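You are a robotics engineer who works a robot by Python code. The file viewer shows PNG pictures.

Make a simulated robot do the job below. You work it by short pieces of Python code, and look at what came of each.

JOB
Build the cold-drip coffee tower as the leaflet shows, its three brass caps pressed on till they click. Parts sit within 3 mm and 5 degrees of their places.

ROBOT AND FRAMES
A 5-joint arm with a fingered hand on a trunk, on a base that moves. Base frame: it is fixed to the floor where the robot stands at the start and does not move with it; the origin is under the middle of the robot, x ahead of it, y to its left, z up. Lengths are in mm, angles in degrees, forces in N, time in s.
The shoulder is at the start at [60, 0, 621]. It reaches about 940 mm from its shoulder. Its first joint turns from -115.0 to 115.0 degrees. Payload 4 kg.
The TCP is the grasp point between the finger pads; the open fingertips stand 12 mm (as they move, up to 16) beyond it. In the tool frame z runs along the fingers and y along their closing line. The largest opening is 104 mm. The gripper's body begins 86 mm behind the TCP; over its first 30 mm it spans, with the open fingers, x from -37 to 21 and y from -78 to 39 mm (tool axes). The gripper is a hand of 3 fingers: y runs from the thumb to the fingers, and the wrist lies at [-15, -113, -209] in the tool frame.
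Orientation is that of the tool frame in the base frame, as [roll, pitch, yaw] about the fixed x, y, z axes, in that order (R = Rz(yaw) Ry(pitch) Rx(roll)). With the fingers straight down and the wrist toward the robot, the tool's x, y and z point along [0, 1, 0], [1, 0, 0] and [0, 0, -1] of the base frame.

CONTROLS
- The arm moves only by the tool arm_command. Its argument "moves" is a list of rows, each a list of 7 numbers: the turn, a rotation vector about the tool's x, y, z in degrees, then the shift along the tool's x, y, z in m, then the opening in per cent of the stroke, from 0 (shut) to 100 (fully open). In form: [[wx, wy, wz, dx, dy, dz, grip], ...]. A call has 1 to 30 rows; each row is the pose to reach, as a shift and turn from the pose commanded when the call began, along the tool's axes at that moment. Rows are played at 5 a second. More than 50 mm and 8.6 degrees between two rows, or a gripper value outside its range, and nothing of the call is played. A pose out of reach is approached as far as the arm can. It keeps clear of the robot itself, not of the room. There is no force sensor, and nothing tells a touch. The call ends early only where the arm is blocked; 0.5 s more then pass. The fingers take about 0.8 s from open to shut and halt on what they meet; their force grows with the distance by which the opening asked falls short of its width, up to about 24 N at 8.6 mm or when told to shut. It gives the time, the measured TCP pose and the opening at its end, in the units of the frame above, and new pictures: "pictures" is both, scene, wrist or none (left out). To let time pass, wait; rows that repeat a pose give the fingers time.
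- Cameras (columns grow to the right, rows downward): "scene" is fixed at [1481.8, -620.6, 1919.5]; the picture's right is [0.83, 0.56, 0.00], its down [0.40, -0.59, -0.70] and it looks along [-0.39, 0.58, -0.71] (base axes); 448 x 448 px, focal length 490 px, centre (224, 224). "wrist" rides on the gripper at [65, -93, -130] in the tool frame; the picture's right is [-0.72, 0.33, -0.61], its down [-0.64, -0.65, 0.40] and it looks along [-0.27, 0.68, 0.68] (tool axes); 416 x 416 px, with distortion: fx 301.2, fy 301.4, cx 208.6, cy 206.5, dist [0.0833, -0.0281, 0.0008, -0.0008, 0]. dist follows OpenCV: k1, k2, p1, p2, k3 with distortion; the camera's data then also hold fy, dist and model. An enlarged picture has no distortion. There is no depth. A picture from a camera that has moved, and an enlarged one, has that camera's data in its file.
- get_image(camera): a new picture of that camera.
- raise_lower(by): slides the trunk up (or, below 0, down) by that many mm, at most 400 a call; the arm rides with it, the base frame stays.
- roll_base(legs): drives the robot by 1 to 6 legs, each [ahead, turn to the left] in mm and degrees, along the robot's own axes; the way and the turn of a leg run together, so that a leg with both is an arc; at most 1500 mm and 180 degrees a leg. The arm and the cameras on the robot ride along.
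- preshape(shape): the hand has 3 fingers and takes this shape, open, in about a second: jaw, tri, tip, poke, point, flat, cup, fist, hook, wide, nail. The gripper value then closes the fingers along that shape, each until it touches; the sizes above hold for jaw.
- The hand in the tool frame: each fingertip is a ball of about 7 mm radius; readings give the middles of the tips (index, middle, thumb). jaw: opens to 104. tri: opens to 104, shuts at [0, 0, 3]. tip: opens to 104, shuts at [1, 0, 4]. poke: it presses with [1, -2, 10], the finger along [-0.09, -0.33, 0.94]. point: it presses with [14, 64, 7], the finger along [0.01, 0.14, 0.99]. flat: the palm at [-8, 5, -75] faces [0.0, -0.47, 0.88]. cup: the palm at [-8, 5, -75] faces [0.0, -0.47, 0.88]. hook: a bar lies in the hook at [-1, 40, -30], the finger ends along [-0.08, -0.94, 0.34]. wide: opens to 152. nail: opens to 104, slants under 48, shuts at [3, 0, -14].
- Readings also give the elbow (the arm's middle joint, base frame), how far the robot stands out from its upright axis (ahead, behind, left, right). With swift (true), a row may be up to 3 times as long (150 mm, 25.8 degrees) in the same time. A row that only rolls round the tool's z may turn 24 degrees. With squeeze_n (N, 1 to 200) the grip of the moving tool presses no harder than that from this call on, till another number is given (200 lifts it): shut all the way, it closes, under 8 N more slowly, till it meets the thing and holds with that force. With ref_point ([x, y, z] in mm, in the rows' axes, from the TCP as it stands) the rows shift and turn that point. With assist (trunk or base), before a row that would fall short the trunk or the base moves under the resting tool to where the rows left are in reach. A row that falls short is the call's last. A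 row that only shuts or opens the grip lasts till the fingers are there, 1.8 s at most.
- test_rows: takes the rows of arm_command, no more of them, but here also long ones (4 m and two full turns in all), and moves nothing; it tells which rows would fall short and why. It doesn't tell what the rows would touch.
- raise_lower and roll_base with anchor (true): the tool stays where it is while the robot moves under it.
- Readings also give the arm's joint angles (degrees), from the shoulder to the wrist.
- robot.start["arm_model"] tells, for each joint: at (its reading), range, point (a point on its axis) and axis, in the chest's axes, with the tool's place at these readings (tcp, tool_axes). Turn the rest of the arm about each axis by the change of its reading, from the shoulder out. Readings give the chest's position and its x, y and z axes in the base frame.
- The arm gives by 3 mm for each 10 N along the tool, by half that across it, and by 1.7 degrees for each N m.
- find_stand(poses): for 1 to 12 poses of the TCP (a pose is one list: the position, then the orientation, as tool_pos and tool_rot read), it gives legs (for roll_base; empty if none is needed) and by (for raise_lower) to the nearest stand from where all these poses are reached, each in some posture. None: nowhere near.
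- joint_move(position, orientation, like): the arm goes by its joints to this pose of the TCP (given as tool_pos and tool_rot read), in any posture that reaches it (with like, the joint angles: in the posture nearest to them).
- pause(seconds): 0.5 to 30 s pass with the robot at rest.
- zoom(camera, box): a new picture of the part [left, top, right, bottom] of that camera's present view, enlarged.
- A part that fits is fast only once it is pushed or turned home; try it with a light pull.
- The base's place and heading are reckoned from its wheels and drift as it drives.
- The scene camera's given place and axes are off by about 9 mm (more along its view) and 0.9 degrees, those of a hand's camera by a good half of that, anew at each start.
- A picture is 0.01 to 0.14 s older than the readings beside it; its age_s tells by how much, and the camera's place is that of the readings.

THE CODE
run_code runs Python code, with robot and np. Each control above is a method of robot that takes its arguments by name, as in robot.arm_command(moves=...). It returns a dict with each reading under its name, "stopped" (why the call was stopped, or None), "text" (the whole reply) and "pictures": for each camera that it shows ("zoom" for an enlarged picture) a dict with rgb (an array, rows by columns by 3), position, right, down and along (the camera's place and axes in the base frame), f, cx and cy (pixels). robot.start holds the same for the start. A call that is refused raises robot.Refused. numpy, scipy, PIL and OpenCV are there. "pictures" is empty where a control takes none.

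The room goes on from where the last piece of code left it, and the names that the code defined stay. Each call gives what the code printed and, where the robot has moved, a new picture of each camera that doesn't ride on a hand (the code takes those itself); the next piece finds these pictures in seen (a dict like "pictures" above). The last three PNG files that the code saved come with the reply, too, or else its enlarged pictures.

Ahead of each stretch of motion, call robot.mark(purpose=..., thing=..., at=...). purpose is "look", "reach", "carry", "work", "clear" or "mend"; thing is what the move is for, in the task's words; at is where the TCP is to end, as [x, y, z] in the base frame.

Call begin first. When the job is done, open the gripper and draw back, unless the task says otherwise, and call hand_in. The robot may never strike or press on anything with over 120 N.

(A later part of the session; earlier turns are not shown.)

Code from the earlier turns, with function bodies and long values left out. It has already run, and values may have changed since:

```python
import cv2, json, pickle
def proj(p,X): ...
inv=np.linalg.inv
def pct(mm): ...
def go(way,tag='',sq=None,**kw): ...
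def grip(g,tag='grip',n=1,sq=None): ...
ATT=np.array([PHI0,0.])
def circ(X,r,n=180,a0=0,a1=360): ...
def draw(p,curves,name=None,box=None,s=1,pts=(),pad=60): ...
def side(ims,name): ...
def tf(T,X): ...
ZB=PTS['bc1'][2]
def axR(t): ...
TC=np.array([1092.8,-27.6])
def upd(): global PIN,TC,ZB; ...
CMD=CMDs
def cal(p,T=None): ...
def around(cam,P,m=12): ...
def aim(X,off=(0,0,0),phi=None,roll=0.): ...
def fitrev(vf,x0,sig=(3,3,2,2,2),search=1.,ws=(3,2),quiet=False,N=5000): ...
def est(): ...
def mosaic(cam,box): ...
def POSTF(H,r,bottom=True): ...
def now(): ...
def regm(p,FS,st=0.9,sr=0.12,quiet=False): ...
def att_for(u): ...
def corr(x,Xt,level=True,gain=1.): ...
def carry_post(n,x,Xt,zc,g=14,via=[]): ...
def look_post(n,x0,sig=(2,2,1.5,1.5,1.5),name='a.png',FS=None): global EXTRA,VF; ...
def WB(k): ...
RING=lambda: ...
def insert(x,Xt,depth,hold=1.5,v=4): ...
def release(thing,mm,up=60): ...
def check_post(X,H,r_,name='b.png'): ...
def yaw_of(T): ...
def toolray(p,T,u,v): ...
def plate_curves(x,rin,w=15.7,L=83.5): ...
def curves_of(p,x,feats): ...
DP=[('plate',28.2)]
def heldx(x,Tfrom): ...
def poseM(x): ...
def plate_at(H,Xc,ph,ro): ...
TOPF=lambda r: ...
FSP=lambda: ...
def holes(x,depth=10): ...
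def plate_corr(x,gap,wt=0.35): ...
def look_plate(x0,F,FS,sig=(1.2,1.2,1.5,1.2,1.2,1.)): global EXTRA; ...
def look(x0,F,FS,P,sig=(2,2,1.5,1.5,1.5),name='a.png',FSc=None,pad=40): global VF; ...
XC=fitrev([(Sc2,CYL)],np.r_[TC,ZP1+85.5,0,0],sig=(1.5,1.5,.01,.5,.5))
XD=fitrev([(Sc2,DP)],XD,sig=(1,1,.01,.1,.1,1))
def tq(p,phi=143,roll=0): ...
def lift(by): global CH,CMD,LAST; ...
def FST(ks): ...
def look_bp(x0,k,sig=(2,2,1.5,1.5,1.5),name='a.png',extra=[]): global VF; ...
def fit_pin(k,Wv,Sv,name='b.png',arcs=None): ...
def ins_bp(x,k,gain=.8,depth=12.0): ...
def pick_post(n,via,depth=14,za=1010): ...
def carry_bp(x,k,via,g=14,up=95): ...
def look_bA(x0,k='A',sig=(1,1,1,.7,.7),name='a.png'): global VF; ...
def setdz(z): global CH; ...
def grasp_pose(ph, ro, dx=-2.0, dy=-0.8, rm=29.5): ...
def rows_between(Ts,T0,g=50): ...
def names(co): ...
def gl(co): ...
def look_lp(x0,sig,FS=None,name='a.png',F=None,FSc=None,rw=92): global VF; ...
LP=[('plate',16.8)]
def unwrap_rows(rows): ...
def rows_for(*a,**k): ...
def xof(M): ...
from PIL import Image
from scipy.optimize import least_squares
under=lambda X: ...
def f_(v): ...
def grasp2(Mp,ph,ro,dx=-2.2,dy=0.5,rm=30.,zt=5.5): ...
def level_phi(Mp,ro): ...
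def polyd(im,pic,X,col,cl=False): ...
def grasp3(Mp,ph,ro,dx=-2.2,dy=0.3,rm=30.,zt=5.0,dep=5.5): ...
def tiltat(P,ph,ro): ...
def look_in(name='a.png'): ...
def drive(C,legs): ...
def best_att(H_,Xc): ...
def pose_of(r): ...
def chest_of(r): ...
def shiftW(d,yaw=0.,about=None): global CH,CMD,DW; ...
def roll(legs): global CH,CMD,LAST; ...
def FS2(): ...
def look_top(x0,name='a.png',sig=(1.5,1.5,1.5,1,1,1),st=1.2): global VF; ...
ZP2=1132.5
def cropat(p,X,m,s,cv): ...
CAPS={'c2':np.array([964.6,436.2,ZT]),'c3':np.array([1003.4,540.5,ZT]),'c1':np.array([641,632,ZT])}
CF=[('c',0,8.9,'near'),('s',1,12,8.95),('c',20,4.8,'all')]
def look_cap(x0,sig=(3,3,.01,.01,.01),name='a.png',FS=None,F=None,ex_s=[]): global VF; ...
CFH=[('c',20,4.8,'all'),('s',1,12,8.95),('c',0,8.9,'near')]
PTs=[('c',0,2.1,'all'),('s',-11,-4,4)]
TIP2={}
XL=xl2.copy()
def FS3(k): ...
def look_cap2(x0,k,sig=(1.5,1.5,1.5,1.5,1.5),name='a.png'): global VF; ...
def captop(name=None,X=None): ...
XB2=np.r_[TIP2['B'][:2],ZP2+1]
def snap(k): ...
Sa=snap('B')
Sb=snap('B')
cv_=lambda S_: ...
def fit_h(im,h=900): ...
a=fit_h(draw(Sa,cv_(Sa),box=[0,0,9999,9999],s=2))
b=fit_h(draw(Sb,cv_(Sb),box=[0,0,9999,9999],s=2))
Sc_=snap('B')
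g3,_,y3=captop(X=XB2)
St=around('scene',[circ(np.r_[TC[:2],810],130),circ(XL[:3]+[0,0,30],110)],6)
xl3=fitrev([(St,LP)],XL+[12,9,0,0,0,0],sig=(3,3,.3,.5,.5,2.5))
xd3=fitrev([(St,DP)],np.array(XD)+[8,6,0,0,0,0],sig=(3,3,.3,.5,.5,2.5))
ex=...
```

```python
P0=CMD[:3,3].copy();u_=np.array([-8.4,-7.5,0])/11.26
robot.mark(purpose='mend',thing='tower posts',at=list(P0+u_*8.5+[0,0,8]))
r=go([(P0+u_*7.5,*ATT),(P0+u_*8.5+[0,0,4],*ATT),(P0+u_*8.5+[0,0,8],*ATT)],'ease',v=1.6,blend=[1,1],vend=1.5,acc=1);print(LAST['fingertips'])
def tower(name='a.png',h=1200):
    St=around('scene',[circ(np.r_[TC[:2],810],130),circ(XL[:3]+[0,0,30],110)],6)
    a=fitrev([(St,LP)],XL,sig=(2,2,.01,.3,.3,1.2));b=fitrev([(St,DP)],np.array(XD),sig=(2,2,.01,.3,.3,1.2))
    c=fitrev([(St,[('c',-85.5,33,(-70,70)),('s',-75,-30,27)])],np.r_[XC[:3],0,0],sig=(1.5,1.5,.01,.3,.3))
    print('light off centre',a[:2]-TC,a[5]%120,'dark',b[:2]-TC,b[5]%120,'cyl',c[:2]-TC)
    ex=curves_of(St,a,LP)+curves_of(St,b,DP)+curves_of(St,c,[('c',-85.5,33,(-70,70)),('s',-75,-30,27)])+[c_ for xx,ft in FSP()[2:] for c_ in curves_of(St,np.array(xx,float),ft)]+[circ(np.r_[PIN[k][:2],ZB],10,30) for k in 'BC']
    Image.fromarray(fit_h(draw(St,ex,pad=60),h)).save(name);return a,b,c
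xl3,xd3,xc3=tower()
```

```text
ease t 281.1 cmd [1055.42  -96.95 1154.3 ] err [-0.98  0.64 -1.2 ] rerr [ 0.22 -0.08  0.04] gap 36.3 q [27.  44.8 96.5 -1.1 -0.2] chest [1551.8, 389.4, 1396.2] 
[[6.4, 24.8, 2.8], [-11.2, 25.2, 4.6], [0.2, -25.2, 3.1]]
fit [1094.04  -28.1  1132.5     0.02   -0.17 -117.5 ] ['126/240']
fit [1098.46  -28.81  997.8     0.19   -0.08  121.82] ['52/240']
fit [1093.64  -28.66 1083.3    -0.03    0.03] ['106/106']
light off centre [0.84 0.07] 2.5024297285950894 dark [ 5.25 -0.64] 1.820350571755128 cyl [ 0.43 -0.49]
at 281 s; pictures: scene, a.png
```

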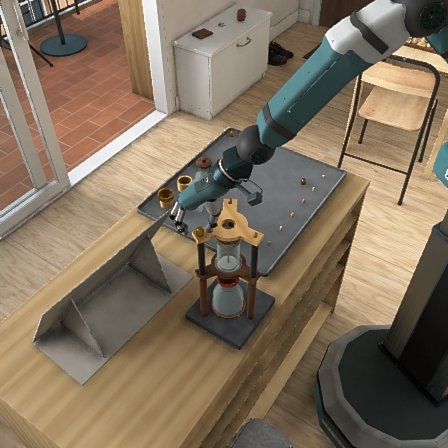

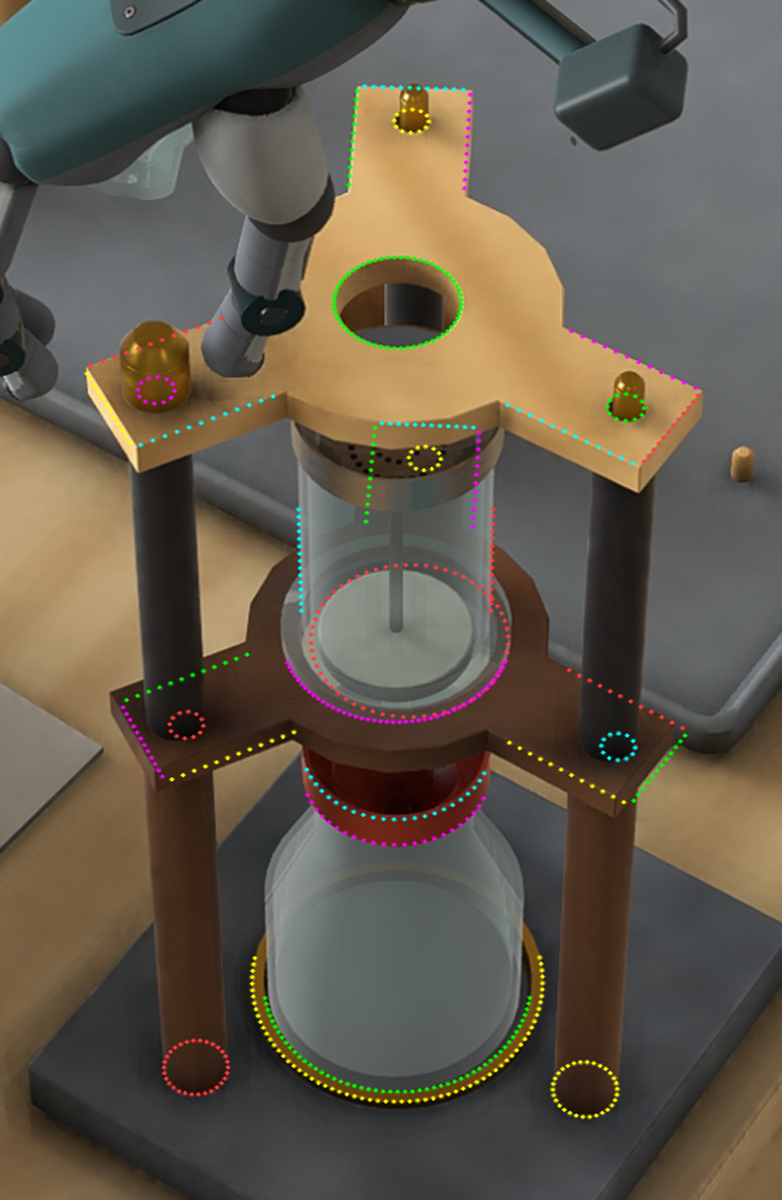

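```python
XL=xl3.copy();XL[3:5]=0
shiftW([-1.5,-1.5,0])
OFFC=np.array([-2.2,0.5,16.2])
G=aim(CAPS['c3'],OFFC,140.,0.);P0=CMD[:3,3].copy()
robot.mark(purpose='reach',thing='brass cap',at=list(G))
r=go([(P0+[0,0,60],140.,0.),(np.array([1020,150,1200.]),140.,0.),(G+[0,0,130],140.,0.),(G+[0,0,26],140.,0.)],'to cap',v=44,blend=[22,80,50],vend=5,grip=pct(38),gspan=(.3,.6))
xw,xs=look_cap(np.r_[CAPS['c3'],0,0])
St=around('scene',[circ(XL[:3],95),circ(XL[:3]+[0,0,30],90),circ(XD[:3],90)],6)
xl2=fitrev([(St,LP)],XL,sig=(.7,.7,.01,.01,.01,.5));xd2=fitrev([(St,DP)],np.array(XD),sig=(.7,.7,.01,.01,.01,.5));ex=curves_of(St,xl2,LP)+curves_of(St,xd2,DP)
for k in 'AC':
    p_=fitrev([(St,PTs)],np.r_[TIP2[k],0,0],sig=(1,1,.01,.01,.01));print(k,p_[:3]-TIP2[k]);TIP2[k]=p_[:3];ex+=curves_of(St,p_,PTs)
cb=fitrev([(St,CF)],np.r_[TIP2['B'][:2],ZP2+.3,0,0],sig=(1,1,.01,.01,.01));ex+=curves_of(St,cb,CF)
Image.fromarray(fit_h(draw(St,ex,pad=20),1100)).save('b.png');XL=xl2.copy()
```

```text
to cap t 286.1 cmd [1003.77  538.17  847.63] err [-2.38 -0.51 -2.73] rerr [-0.2  -0.24  0.26] gap 36.3 q [ 90.6  84.7  84.5 -28.8   0.1] chest [1551.6, 389.5, 1396.2] 
fit [1004.22  540.13  806.8     0.      0.  ] ['48/69']
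fit [1003.19  540.2   806.8     0.      0.  ] ['59/69']
wrist: in tool [-3.97 -1.88 38.75]
fit [1094.15  -28.07 1132.5    -0.     -0.   -117.39] ['131/240']
fit [1094.05  -28.26  997.8    -0.02   -0.09  121.33] ['81/240']
fit [1057.32   30.76 1145.      0.     -0.  ] ['25/40']
A [ 0.42 -0.6  -0.  ]
fit [1164.84  -25.5  1145.      0.     -0.  ] ['24/40']
C [0.03 0.11 0.  ]
fit [1061.61  -89.85 1132.8    -0.      0.  ] ['50/69']
at 286 s; pictures: scene, a.png, b.png
```

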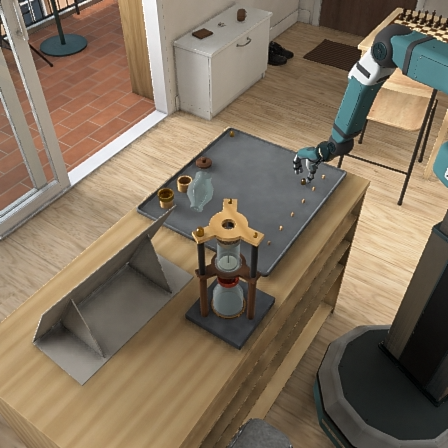

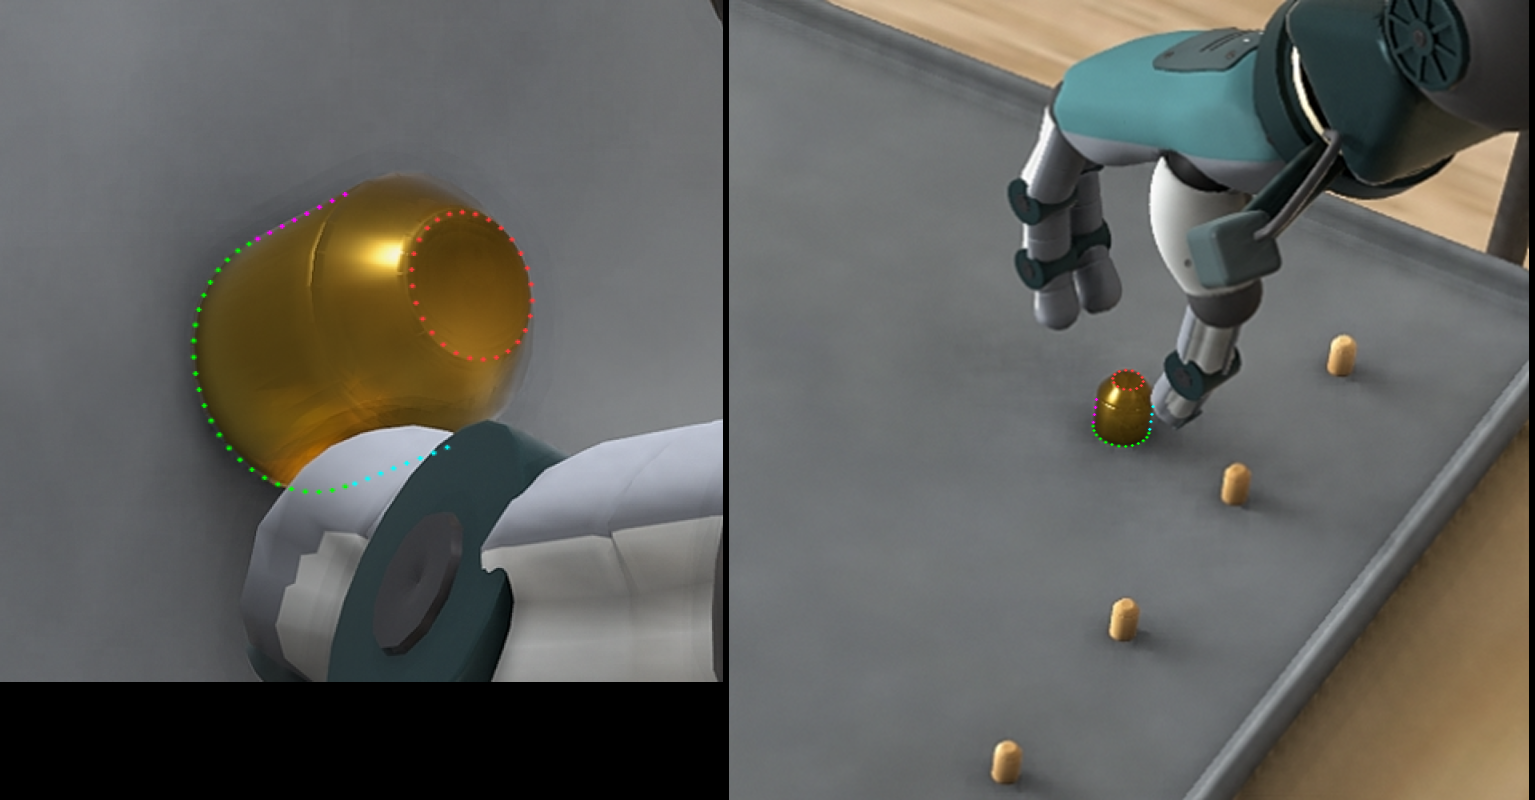

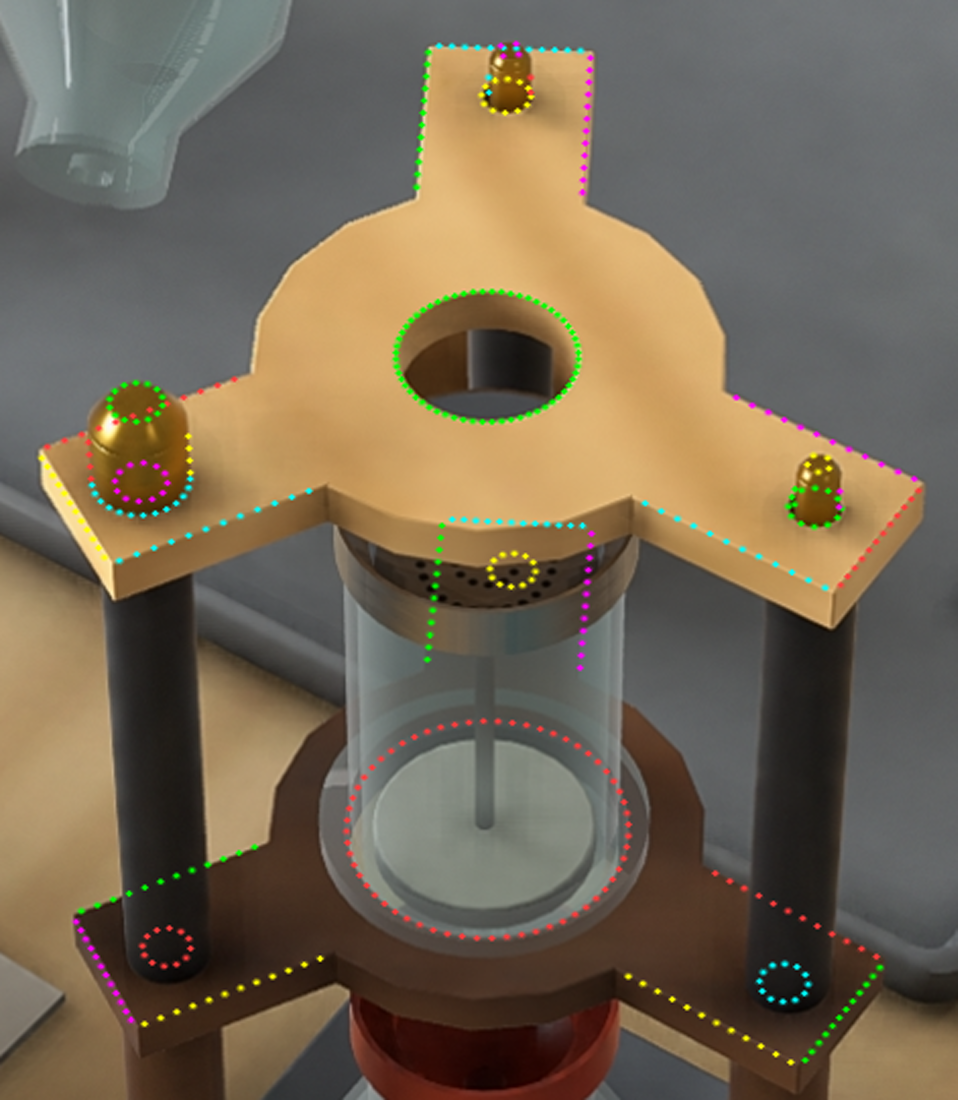

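```python
shiftW(xs[:3]-xw[:3]);xc=xs.copy()
OFFC=np.array([-2.2,0.5,16.7])
d=xc[:3]-tf(now(),OFFC);print(d)
P0=CMD[:3,3].copy()
r=go([(P0+[d[0],d[1],d[2]*.3],*ATT),(P0+d,*ATT)],'down',v=9,blend=3,vend=3)
xw,xs=look_cap(xc,sig=(1.5,1.5,.01,.01,.01),name='b.png')
e_=tf(inv(now()),xw[:3])-OFFC;print(e_)
assert abs(e_[0])<1.6 and abs(e_[1])<3 and abs(e_[2])<1.3
r=grip(0,sq=16);Tg=now()
robot.mark(purpose='carry',thing='brass cap',at=[*TIP2['A'][:2],1148])
P0=CMD[:3,3].copy()
r=go([(P0+[0,0,20],*ATT)],'lift',v=10,vend=6);print(LAST['fingertips'])
xw,xs=look_cap(np.r_[tf(now(),[-3,2,16.5]),0,0],sig=(1.5,1.5,1,2,2),F=CFH)
```

```text
[  1.93   0.99 -22.14]
down t 287.1 cmd [1004.66  539.23  825.48] err [-2.81 -1.19 -2.38] rerr [-0.15 -0.37  0.23] gap 36.3 q [ 90.6  88.3  80.8 -28.7   0.1] chest [1551.5, 389.5, 1396.2] 
fit [1003.15  539.33  806.8     0.      0.  ] ['49/69']
fit [1003.24  540.19  806.8     0.     -0.  ] ['49/69']
wrist: in tool [-2.66 -0.43 17.3 ]
[-0.46 -0.93  0.6 ]
grip t 288.4 cmd [1004.66  539.23  825.48] err [-2.42  0.11 -0.68] rerr [-0.07 -0.19  0.23] gap 9.0 q [ 90.7  88.2  80.9 -28.8   0. ] chest [1551.5, 389.6, 1396.1] 
tips [[6.2, 9.0, 5.0], [-11.5, 9.4, 3.3], [-0.1, -16.5, 2.9]]
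lift t 289.5 cmd [1004.66  539.23  845.48] err [-1.92  0.31 -2.38] rerr [-0.07 -0.19  0.23] gap 6.2 q [ 90.7  84.8  84.5 -29.1   0. ] chest [1551.6, 389.5, 1396.2] 
[[7.3, 7.9, 5.0], [-12.0, 10.4, 4.3], [0.4, -13.9, 2.6]]
fit [1003.91  542.08  827.69    2.     -0.29] ['43/69']
fit [1004.23  541.88  827.54    1.43   -0.13] ['37/69']
wrist: in tool [-4.12 -0.24 16.91]
at 289 s; pictures: scene, b.png, a.png
```

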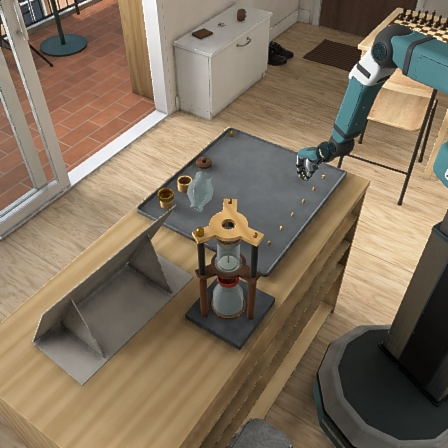

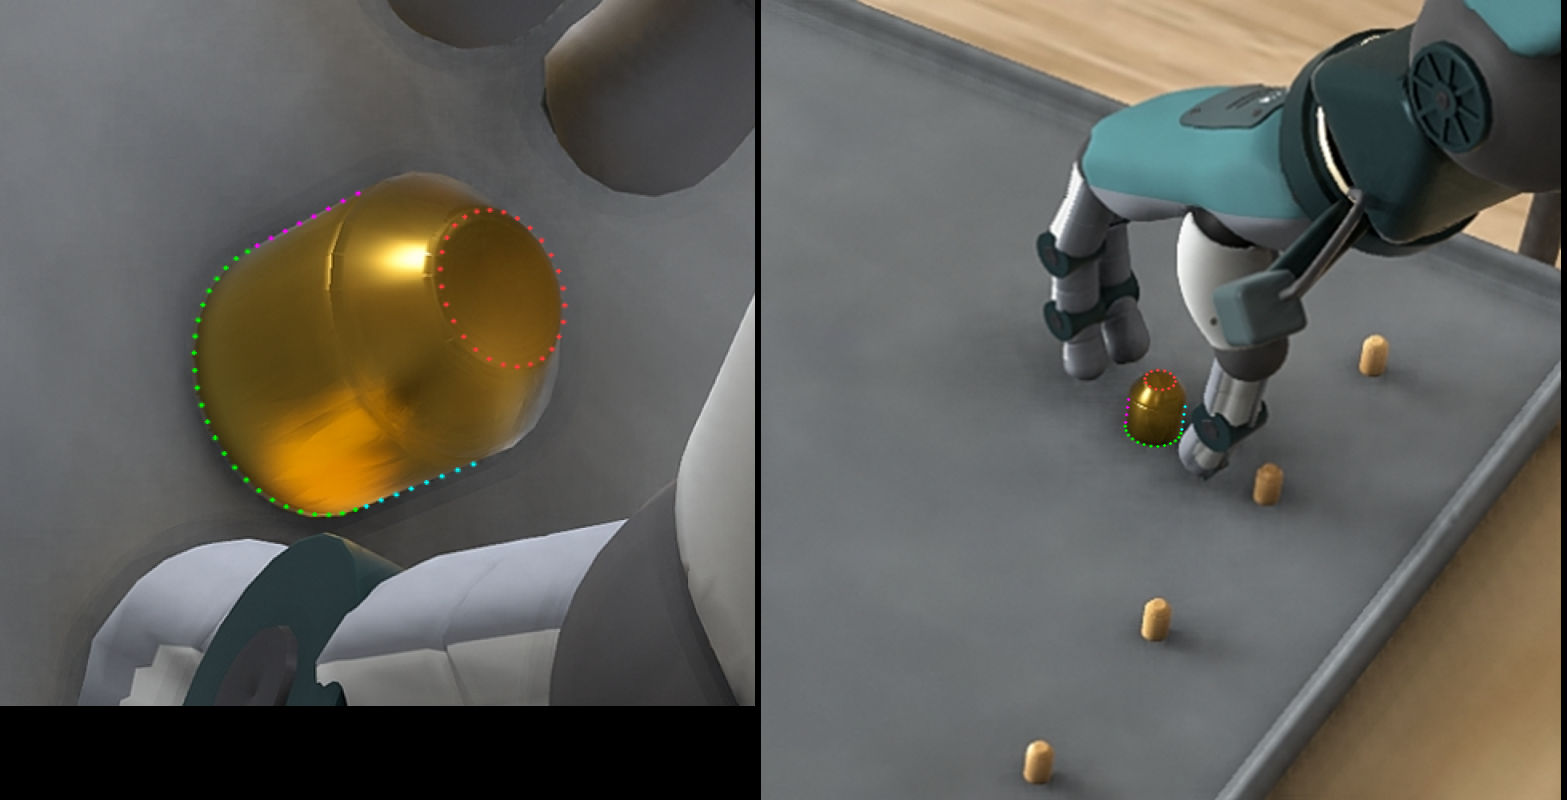

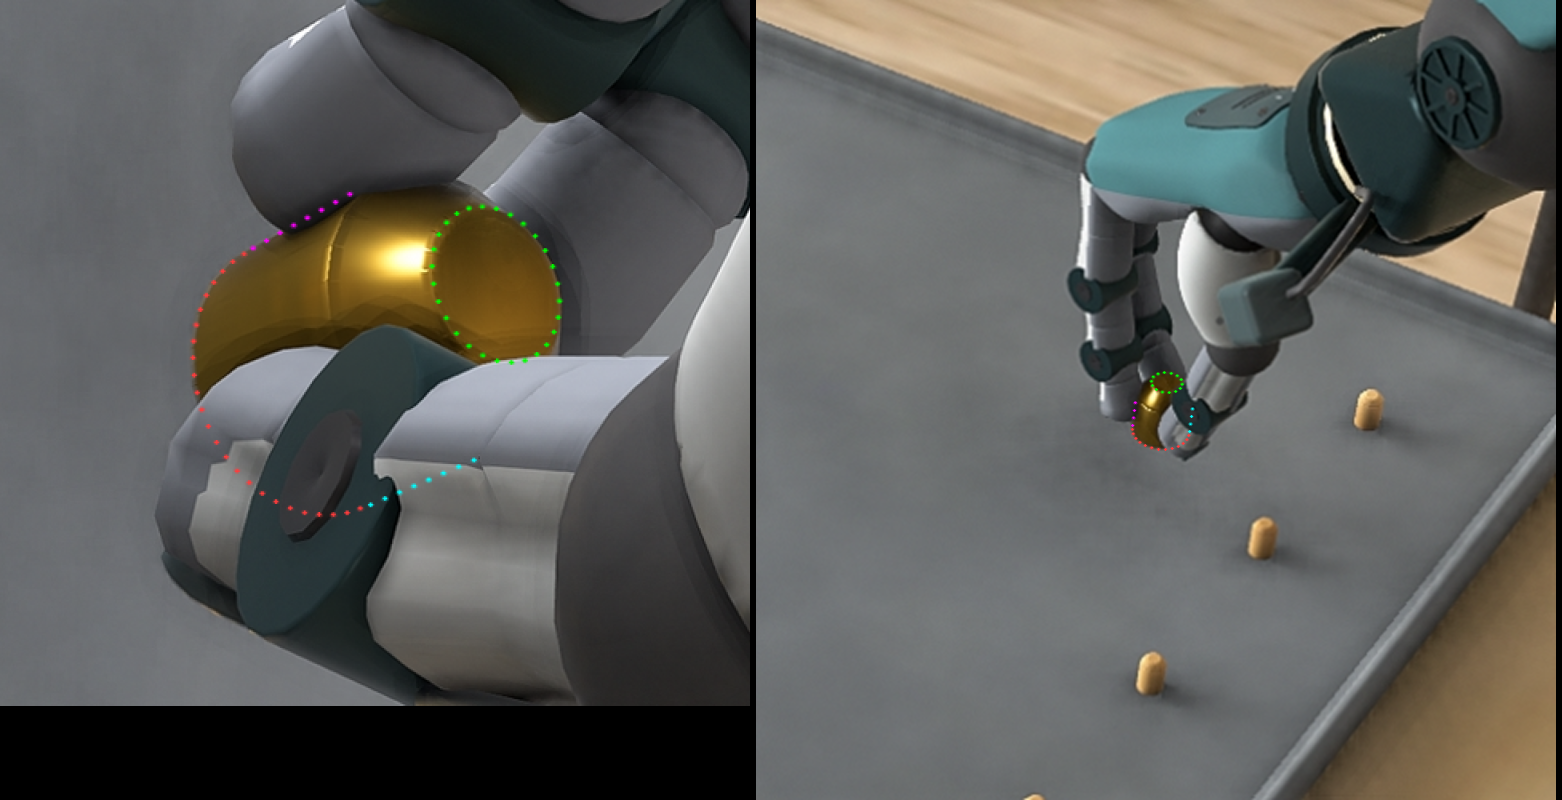

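```python
offc=tf(inv(now()),(xw[:3]+xs[:3])/2)+[1.2,-1,-.8];print(offc)
shiftW([3.,1.5,0])
Pc=aim(TIP2['A']+[0,0,13],offc,140.,0.);P0=CMD[:3,3].copy()
way=[(P0+[0,0,110],140.,0.),(np.array([1035,170,1205.]),140.,0.),(Pc+[0,0,35],140.,0.),(Pc,140.,0.)]
r=go(way,'carry cap',v=42,blend=[60,70,22],vend=4);print(LAST['fingertips'])
x=look_cap2(np.r_[tf(now(),offc),0,0],'A',sig=(2,2,1.5,2,2))
```

```text
[-2.89 -1.43 16.17]
carry cap t 293.9 cmd [1057.33   27.65 1173.2 ] err [-2.22  1.5  -1.7 ] rerr [0.1  0.05 0.04] gap 2.6 q [ 36.7  34.1 114.1  -8.1  -0.1] chest [1551.6, 389.3, 1396.2] 
[[4.0, -5.2, -0.2], [-11.0, 12.8, 5.1], [-0.5, -10.0, 2.3]]
  regm [ 0.08 -0.07 -0.28 -0.42  0.31 -2.62] 93/144
fit [1053.14   37.5  1154.84    1.24   -0.91] ['21/69', '13/69']
in tool [-9.42 -2.42 16.74] to tip [ 4.18 -6.74 -9.84] gap to plate 22.335970465874652
at 294 s; pictures: scene, a.png
```

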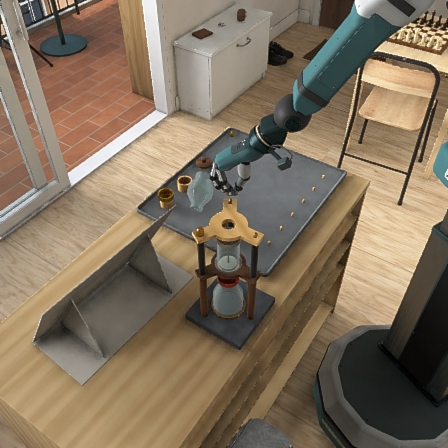

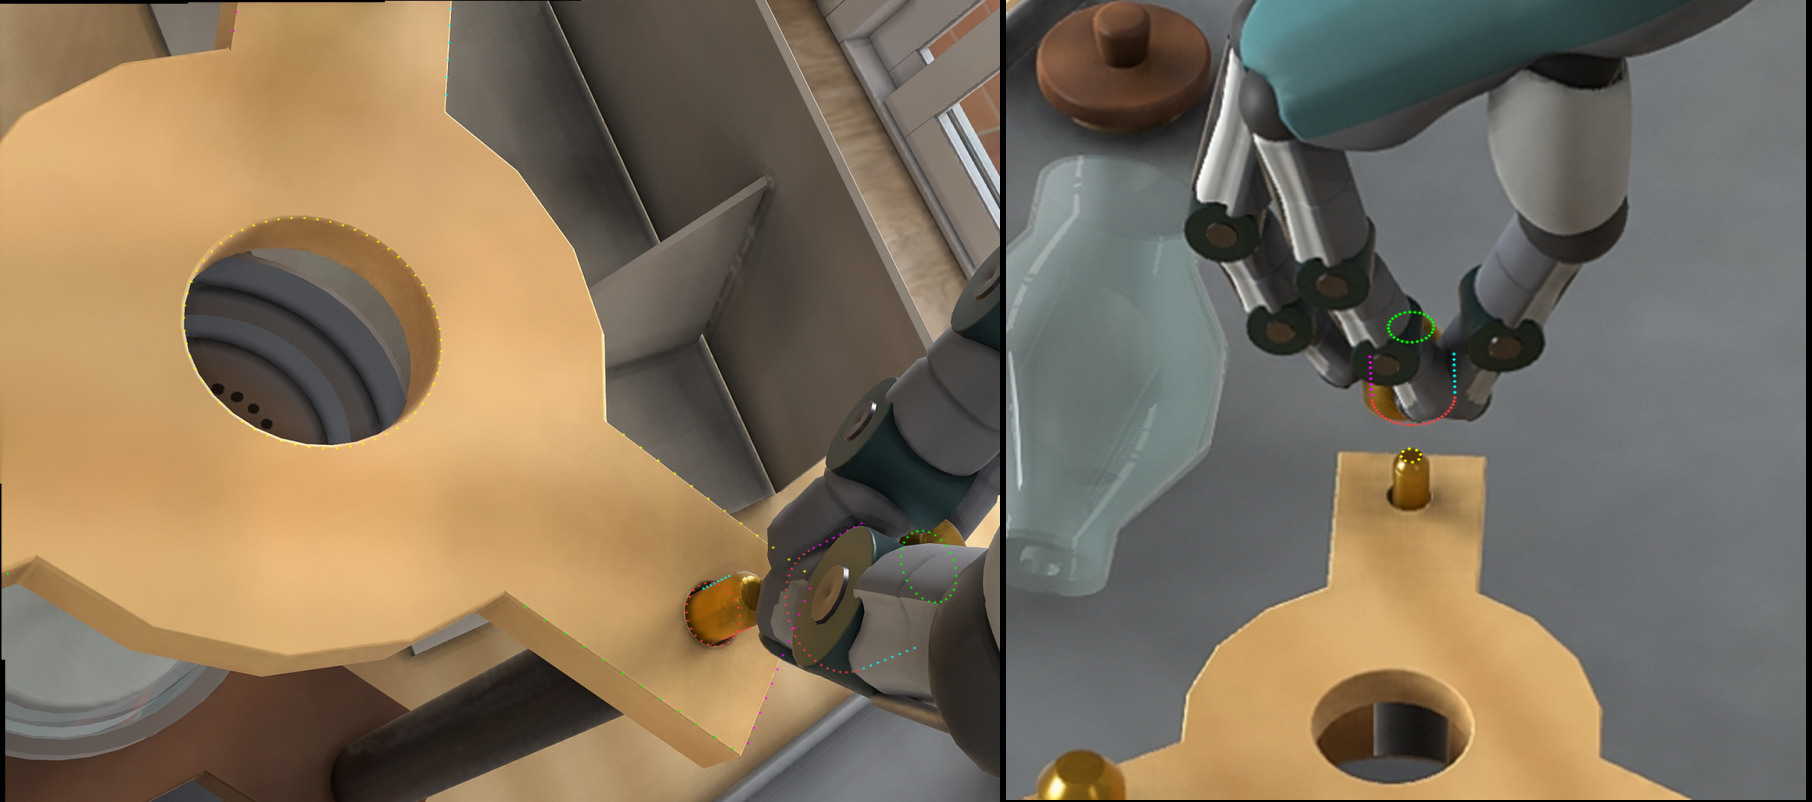

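```python
Tn=now();Xc_=tf(Tn,[-9,1,8])
def zoomat(cam,X,m):
    p=around(cam,[circ(X,m),circ(X+[0,0,m],m),circ(X-[0,0,m],m)],2);return p
Sz=zoomat('scene',Xc_,16);Wz=zoomat('wrist',Xc_,14)
def cr(p,X,m,s,cv=[]):
    u=np.ravel(proj(p,np.array(X,float)));return draw(p,cv,box=[int(u[0]-m),int(u[1]-m),int(u[0]+m),int(u[1]+m)],s=s)
a=cr(Sz,Xc_,90,5);b=cr(Wz,Xc_,260,1.7);print(a.shape,b.shape,np.ravel(proj(Sz,Xc_)),np.ravel(proj(Wz,Xc_)))
side([fit_h(b,880),fit_h(a,880)],'a.png')
```

```text
(900, 900, 3) (688, 709, 3) [223.75 220.78] [208.09 207.79]
at 294 s; pictures: a.png
```

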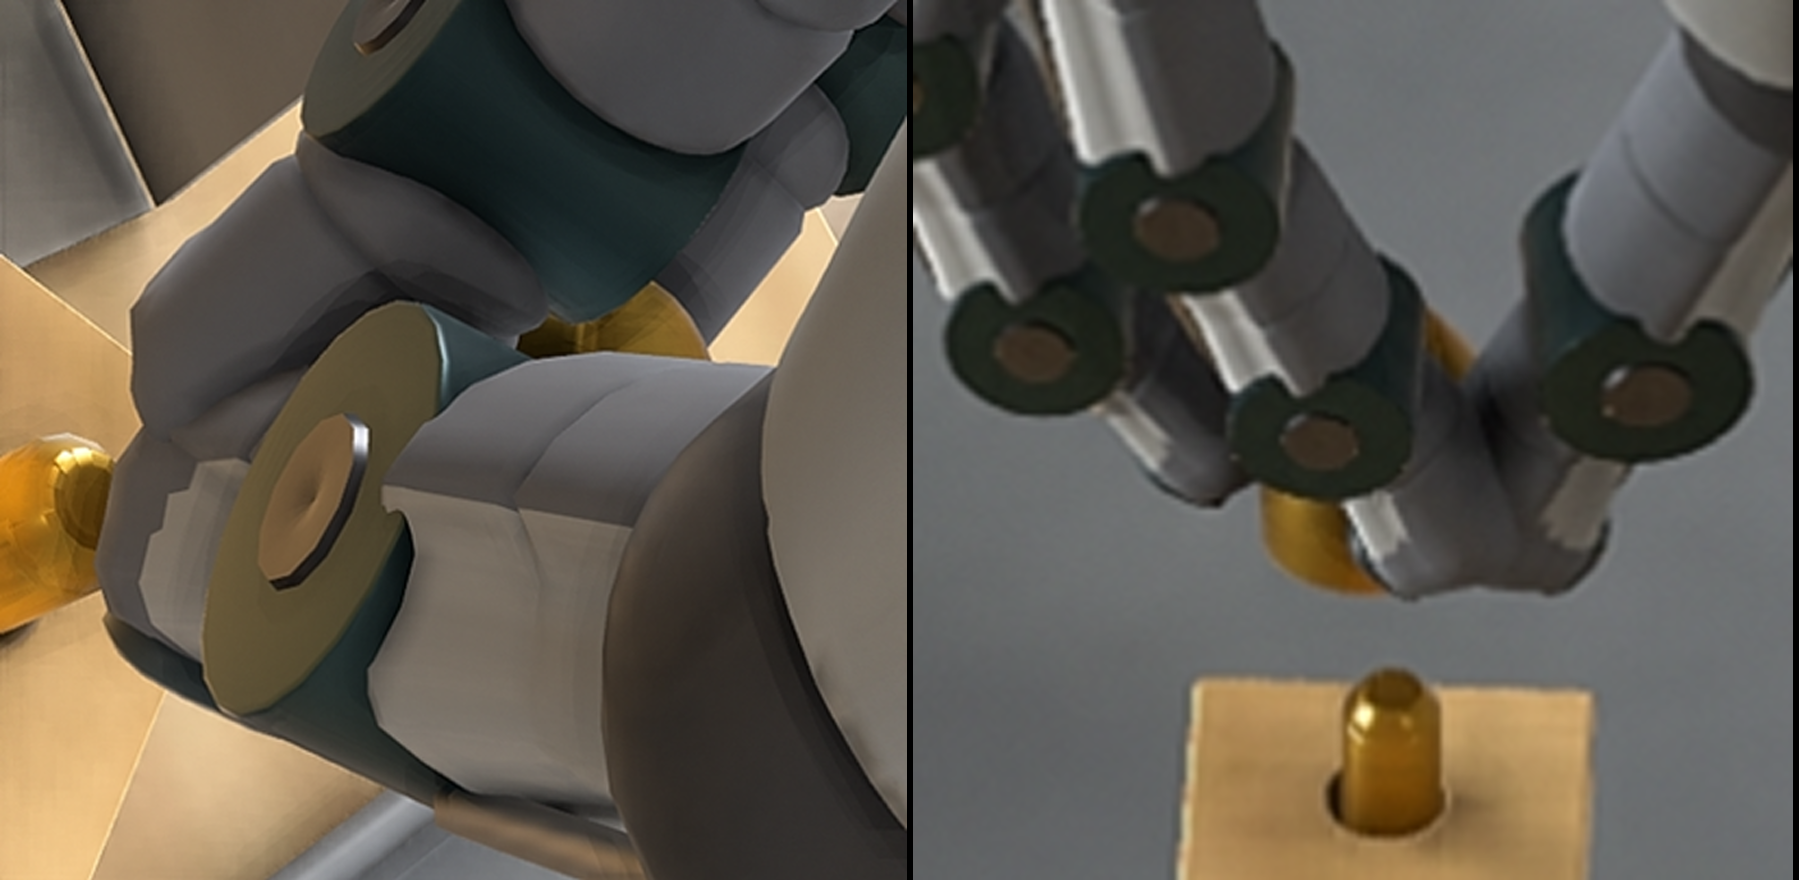

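```python
from scipy.spatial import ConvexHull
CAPP=[(0,8.9),(14,8.9),(15,8.5),(19.6,5.1),(20,4.6)]
def sil(p,x,prof):
    R=axR(x[3:5]);P=np.concatenate([x[:3]+circ([0,0,h],r_,60)@R.T for h,r_ in prof]);U=np.array(proj(p,P)).reshape(-1,2);return U[ConvexHull(U).vertices]
def sd(poly,uv): return np.array([cv2.pointPolygonTest(poly.astype(np.float32).reshape(-1,1,2),(float(a),float(b)),True) for a,b in uv])
us=(np.array([(1263,490),(1262,520),(1266,548),(1280,568),(1305,584),(1335,592),(1365,594),(1428,310),(1452,335),(1473,362)],float)-[913,0])/(880/180)+[int(223.75-90),int(220.78-90)]
uw=np.array([(655,283),(680,308),(698,332),(708,355)],float)/(1.7*880/688)
# register the wrist picture with the same correction as the last wide one
Wbig=VF[0];Wun=around('wrist',[circ(XL[:3],45),circ(Xc_,20)],8)
Wz2=dict(Wz)
def axes(p): return np.c_[p['right'],p['down'],p['along']]
Wreg=regm(Wun,FS3('A'),st=1.3);Dr=axes(Wreg)@axes(Wun).T
Wz2['position']=np.array(Wz['position'])+np.array(Wreg['position'])-np.array(Wun['position'])
for k_ in ('right','down','along'): Wz2[k_]=Dr@np.array(Wz[k_])
print('cam shift',np.array(Wreg['position'])-np.array(Wun['position']))
Xprior=tf(Tn,[-8.5,0.5,15.5])
def f_(v): return np.r_[sd(sil(Sz,v,CAPP),us)/.5,sd(sil(Wz2,v,CAPP),uw)/2.,v[3:5]/4.,(v[:3]-Xprior)/[4,4,2.]]
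s_=least_squares(f_,np.r_[Xprior,0,0],diff_step=None,x_scale=1.,method='lm' if False else 'trf',jac=lambda v:np.array([(f_(v+e*.1)-f_(v-e*.1))/.2 for e in np.eye(5)]).T)
x=s_.x;print(x,np.round(s_.fun,1),'sd',np.sqrt(np.diag(np.linalg.inv(s_.jac.T@s_.jac))));print('in tool',tf(inv(Tn),x[:3]),'to tip',TIP2['A']-x[:3])
cv3=lambda x:[x[:3]+circ([0,0,h],r_,48)@axR(x[3:5]).T for h,r_ in [(0,8.9),(14,8.9),(20,4.8)]]
side([fit_h(cr(Wz2,Xc_,260,1.7,cv3(x)),880),fit_h(cr(Sz,Xc_,90,5,cv3(x)+[circ(TIP2['A'],2.1,24)]),880)],'a.png')
```

```text
regm [ 0.11 -0.06 -0.33 -0.52  0.49 -2.37] 101/144
cam shift [2.22 0.49 0.99]
[1052.96   35.25 1156.41   -2.32   -7.02] [ 1.5 -0.2 -0.2 -0.2 -0.5 -0.3 -0.1 -0.9  1.   0.2  0.5  0.  -0.7 -0.9 -0.6 -1.8  0.5 -0.   0.1] sd [0.46 0.54 0.38 2.09 1.97]
in tool [-7.58 -1.04 15.24] to tip [  4.36  -4.49 -11.41]
at 294 s; pictures: a.png
```

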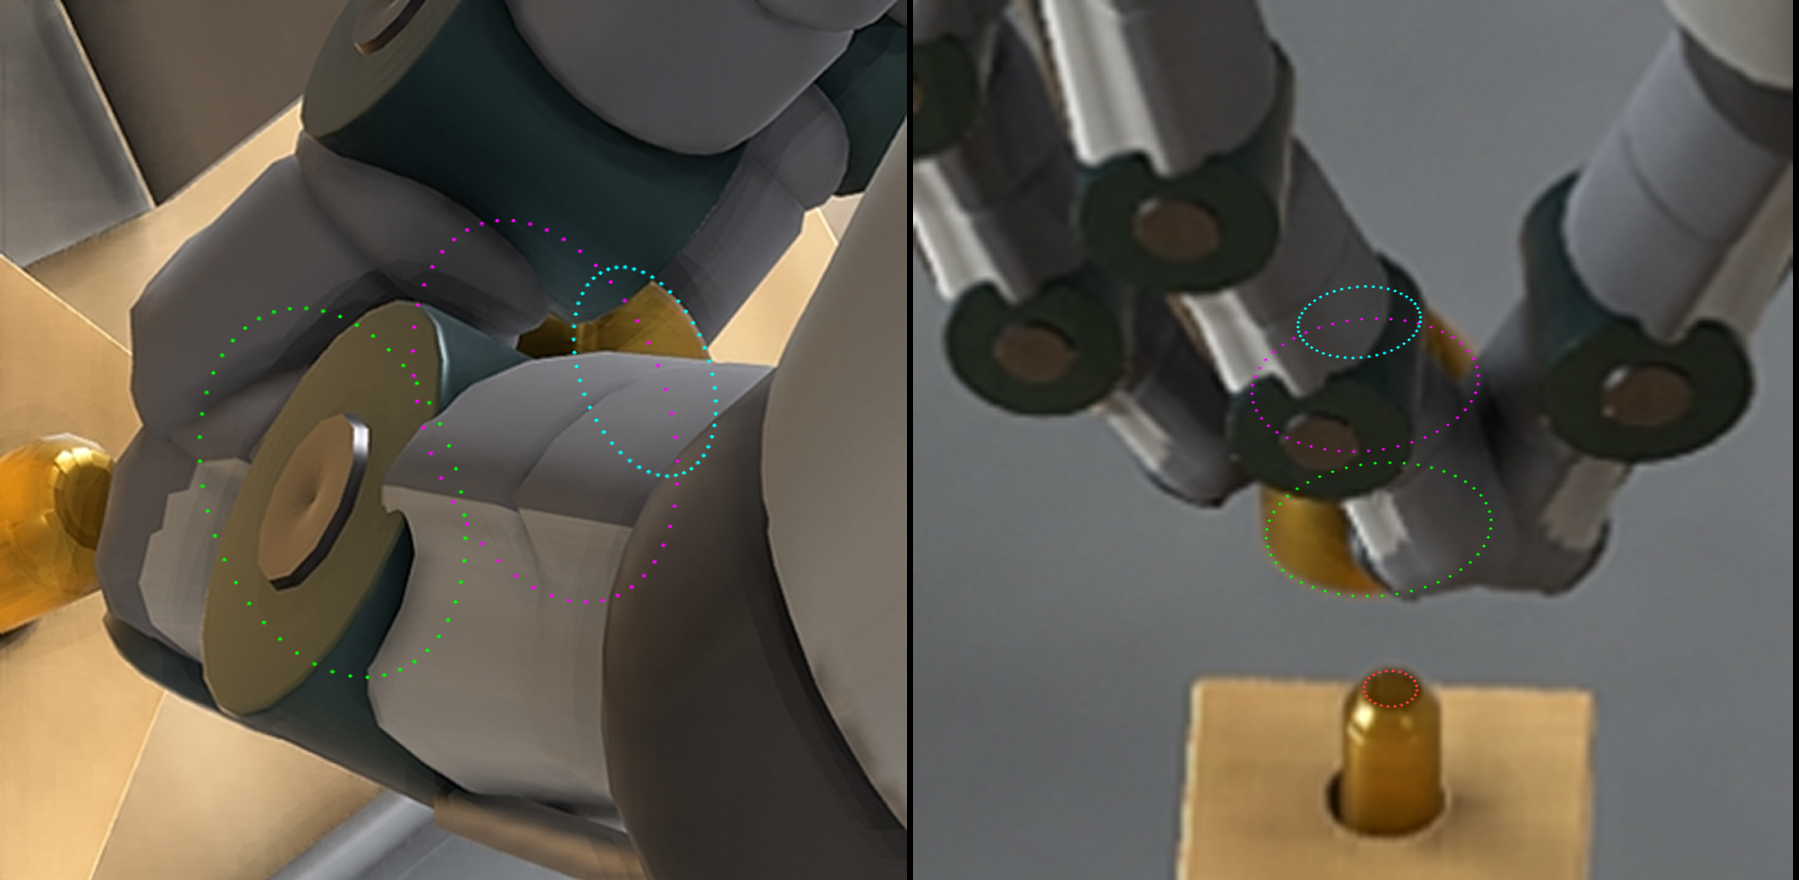

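```python
x[3:5]*=.6;x[:2]+=[-0.3,0.2]
T1=now();c=corr(x,TIP2['A']+[0,0,3.5]);print(c)
r=go([c],'correct',v=5,w=2,vend=3);print(LAST['fingertips'])
xh=heldx(x,T1);print(xh)
Tn=now();Xc_=xh[:3]+[0,0,7]
Sz=zoomat('scene',Xc_,16);Wz=zoomat('wrist',Xc_,14)
Wun=around('wrist',[circ(XL[:3],45),circ(Xc_,20)],8);Wreg=regm(Wun,FS3('A'),st=1.3);Dr=axes(Wreg)@axes(Wun).T
Wz2=dict(Wz);Wz2['position']=np.array(Wz['position'])+np.array(Wreg['position'])-np.array(Wun['position'])
for k_ in ('right','down','along'): Wz2[k_]=Dr@np.array(Wz[k_])
a=cr(Wz2,Xc_,200,2.2,cv3(xh));b=cr(Sz,Xc_,90,5,cv3(xh)+[circ(TIP2['A'],2.1,24)]);print(a.shape,b.shape,np.ravel(proj(Wz2,Xc_)),np.ravel(proj(Sz,Xc_)))
side([a,b],'a.png')
```

```text
(array([1063.67,   23.04, 1164.78]), np.float64(136.9894419034321), np.float64(-4.915568932101072))
correct t 295.2 cmd [1063.67   23.04 1164.78] err [-1.82  0.37 -1.28] rerr [ 0.2  -0.35 -0.04] gap 2.6 q [ 35.5  34.7 116.4 -13.8  -4.9] chest [1551.4, 389.3, 1396.2] 
[[4.0, -5.2, -0.2], [-11.6, 12.4, 5.1], [-0.5, -10.0, 2.3]]
[1058.06   29.6  1149.17    0.07   -0.31]
  regm [ 0.07 -0.11 -0.28 -1.02  0.84 -3.26] 87/148
(867, 871, 3) (900, 900, 3) [220.97 194.23] [224.07 221.33]
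at 295 s; pictures: scene, a.png
```

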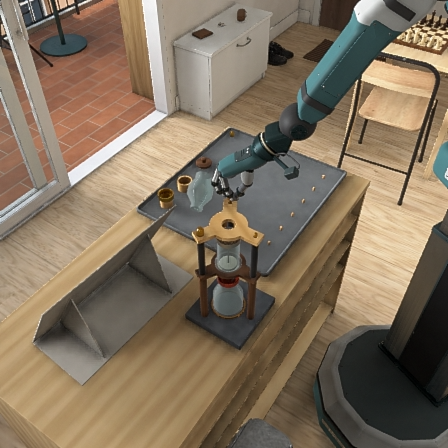

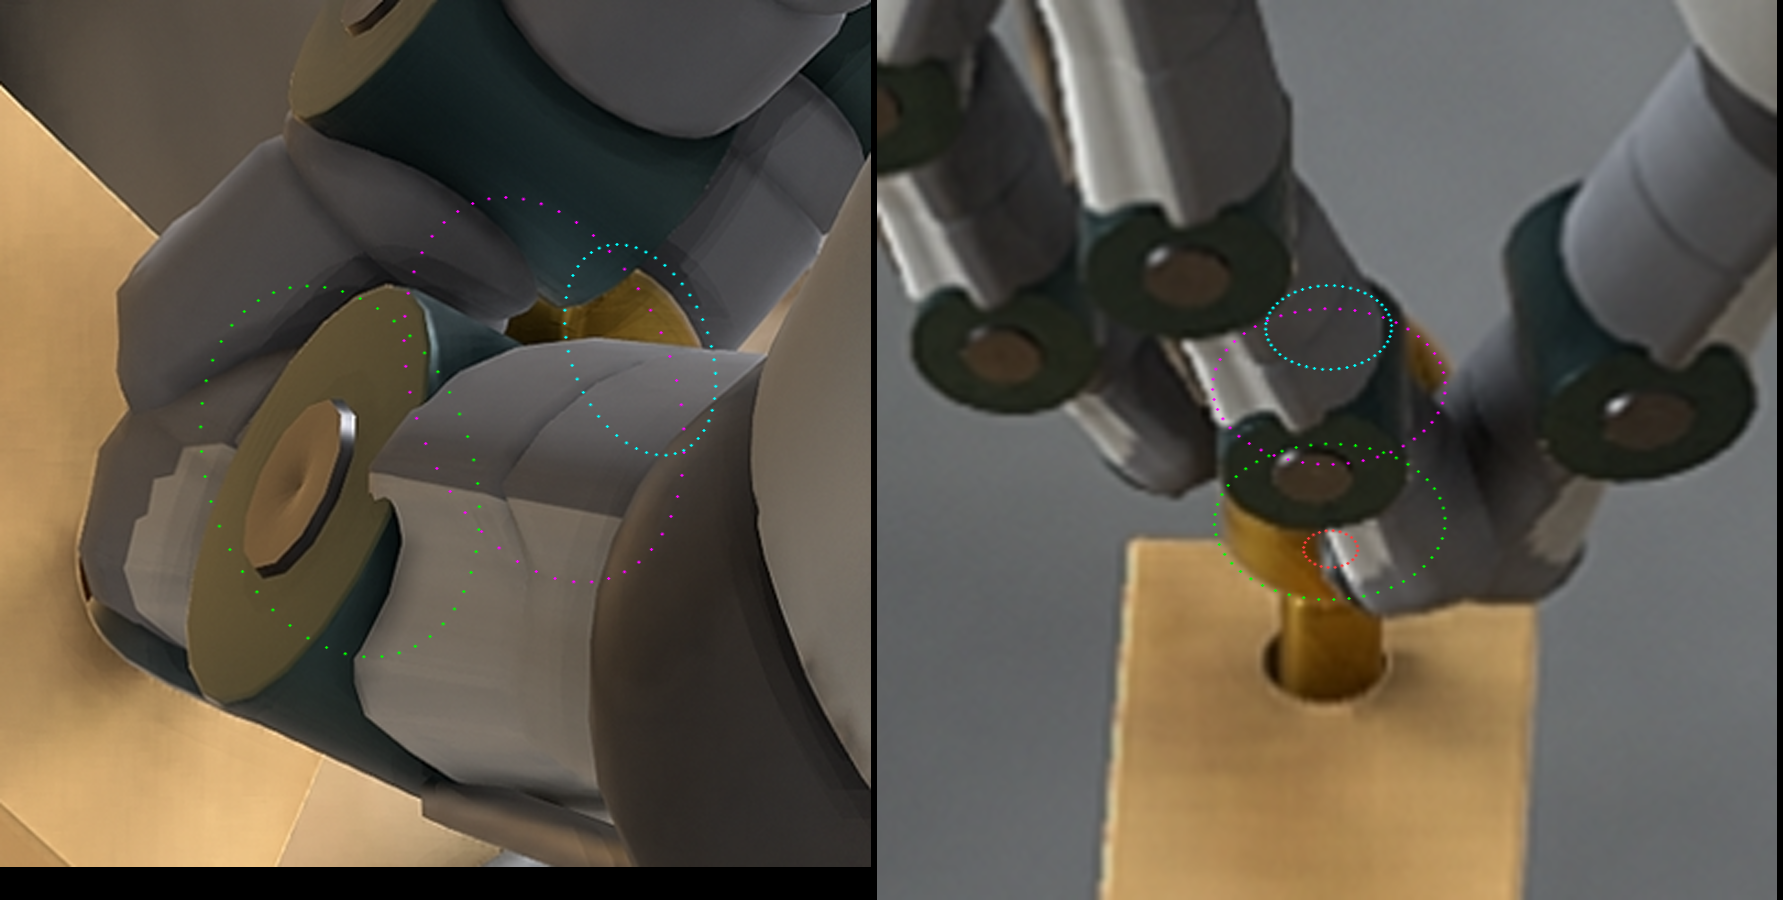

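```python
us=(np.array([(1223,505),(1223,530),(1232,555),(1255,580),(1285,594),(1320,601),(1408,320),(1432,342),(1446,368)],float)-[877,0])/5+[int(224.07-90),int(221.33-90)]
uw=np.array([(641,269),(668,293),(688,320),(699,343)],float)/2.2+[int(220.97-200),0]
Xprior=xh[:3].copy()
def f_(v): return np.r_[sd(sil(Sz,v,CAPP),us)/.5,sd(sil(Wz2,v,CAPP),uw)/2.,v[3:5]/3.,(v[:3]-Xprior)/[1.5,1.5,1.]]
s_=least_squares(f_,np.r_[Xprior,0,0],jac=lambda v:np.array([(f_(v+e*.1)-f_(v-e*.1))/.2 for e in np.eye(5)]).T)
x=s_.x;print(x,np.round(s_.fun,1));d=TIP2['A']-x[:3];print('to tip',d)
assert np.hypot(*d[:2])<2.6
T1=now();P0=CMD[:3,3].copy()
r=go([(P0+[d[0]*.8,d[1]*.8,-1.5],*ATT),(P0+[d[0]*.8,d[1]*.8,d[2]-7],*ATT)],'insert',v=3,blend=.5,vend=2.5,acc=3);print(LAST['fingertips'])
xh=heldx(x,T1);print(xh);Xc_=xh[:3]+[0,0,7]
Sz=zoomat('scene',Xc_,16);Wz=zoomat('wrist',Xc_,14)
a=cr(Wz,Xc_,200,2.2);b=cr(Sz,Xc_,90,5,cv3(xh)+curves_of(Sz,XL,LP));side([a,b],'a.png')
```

```text
[1058.86   29.95 1148.75   -0.29   -2.31] [ 0.4 -0.1  0.3 -0.3 -0.3 -0.4 -0.3 -0.1  0.2  0.5  0.1 -0.4 -0.7 -0.1 -0.8  0.5  0.2 -0.4]
to tip [-1.54  0.81 -3.75]
insert t 296.4 cmd [1062.44   23.69 1154.04] err [-0.09  0.03 -0.24] rerr [-0.09  0.05  0.11] gap 2.6 q [ 35.6  36.2 116.4 -15.7  -4.9] chest [1551.7, 389.4, 1396.2] 
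[[4.0, -5.2, -0.2], [-11.6, 12.4, 5.1], [-0.5, -10.0, 2.3]]
[1058.52   30.5  1138.97   -0.52   -1.96]
at 296 s; pictures: scene, a.png
```

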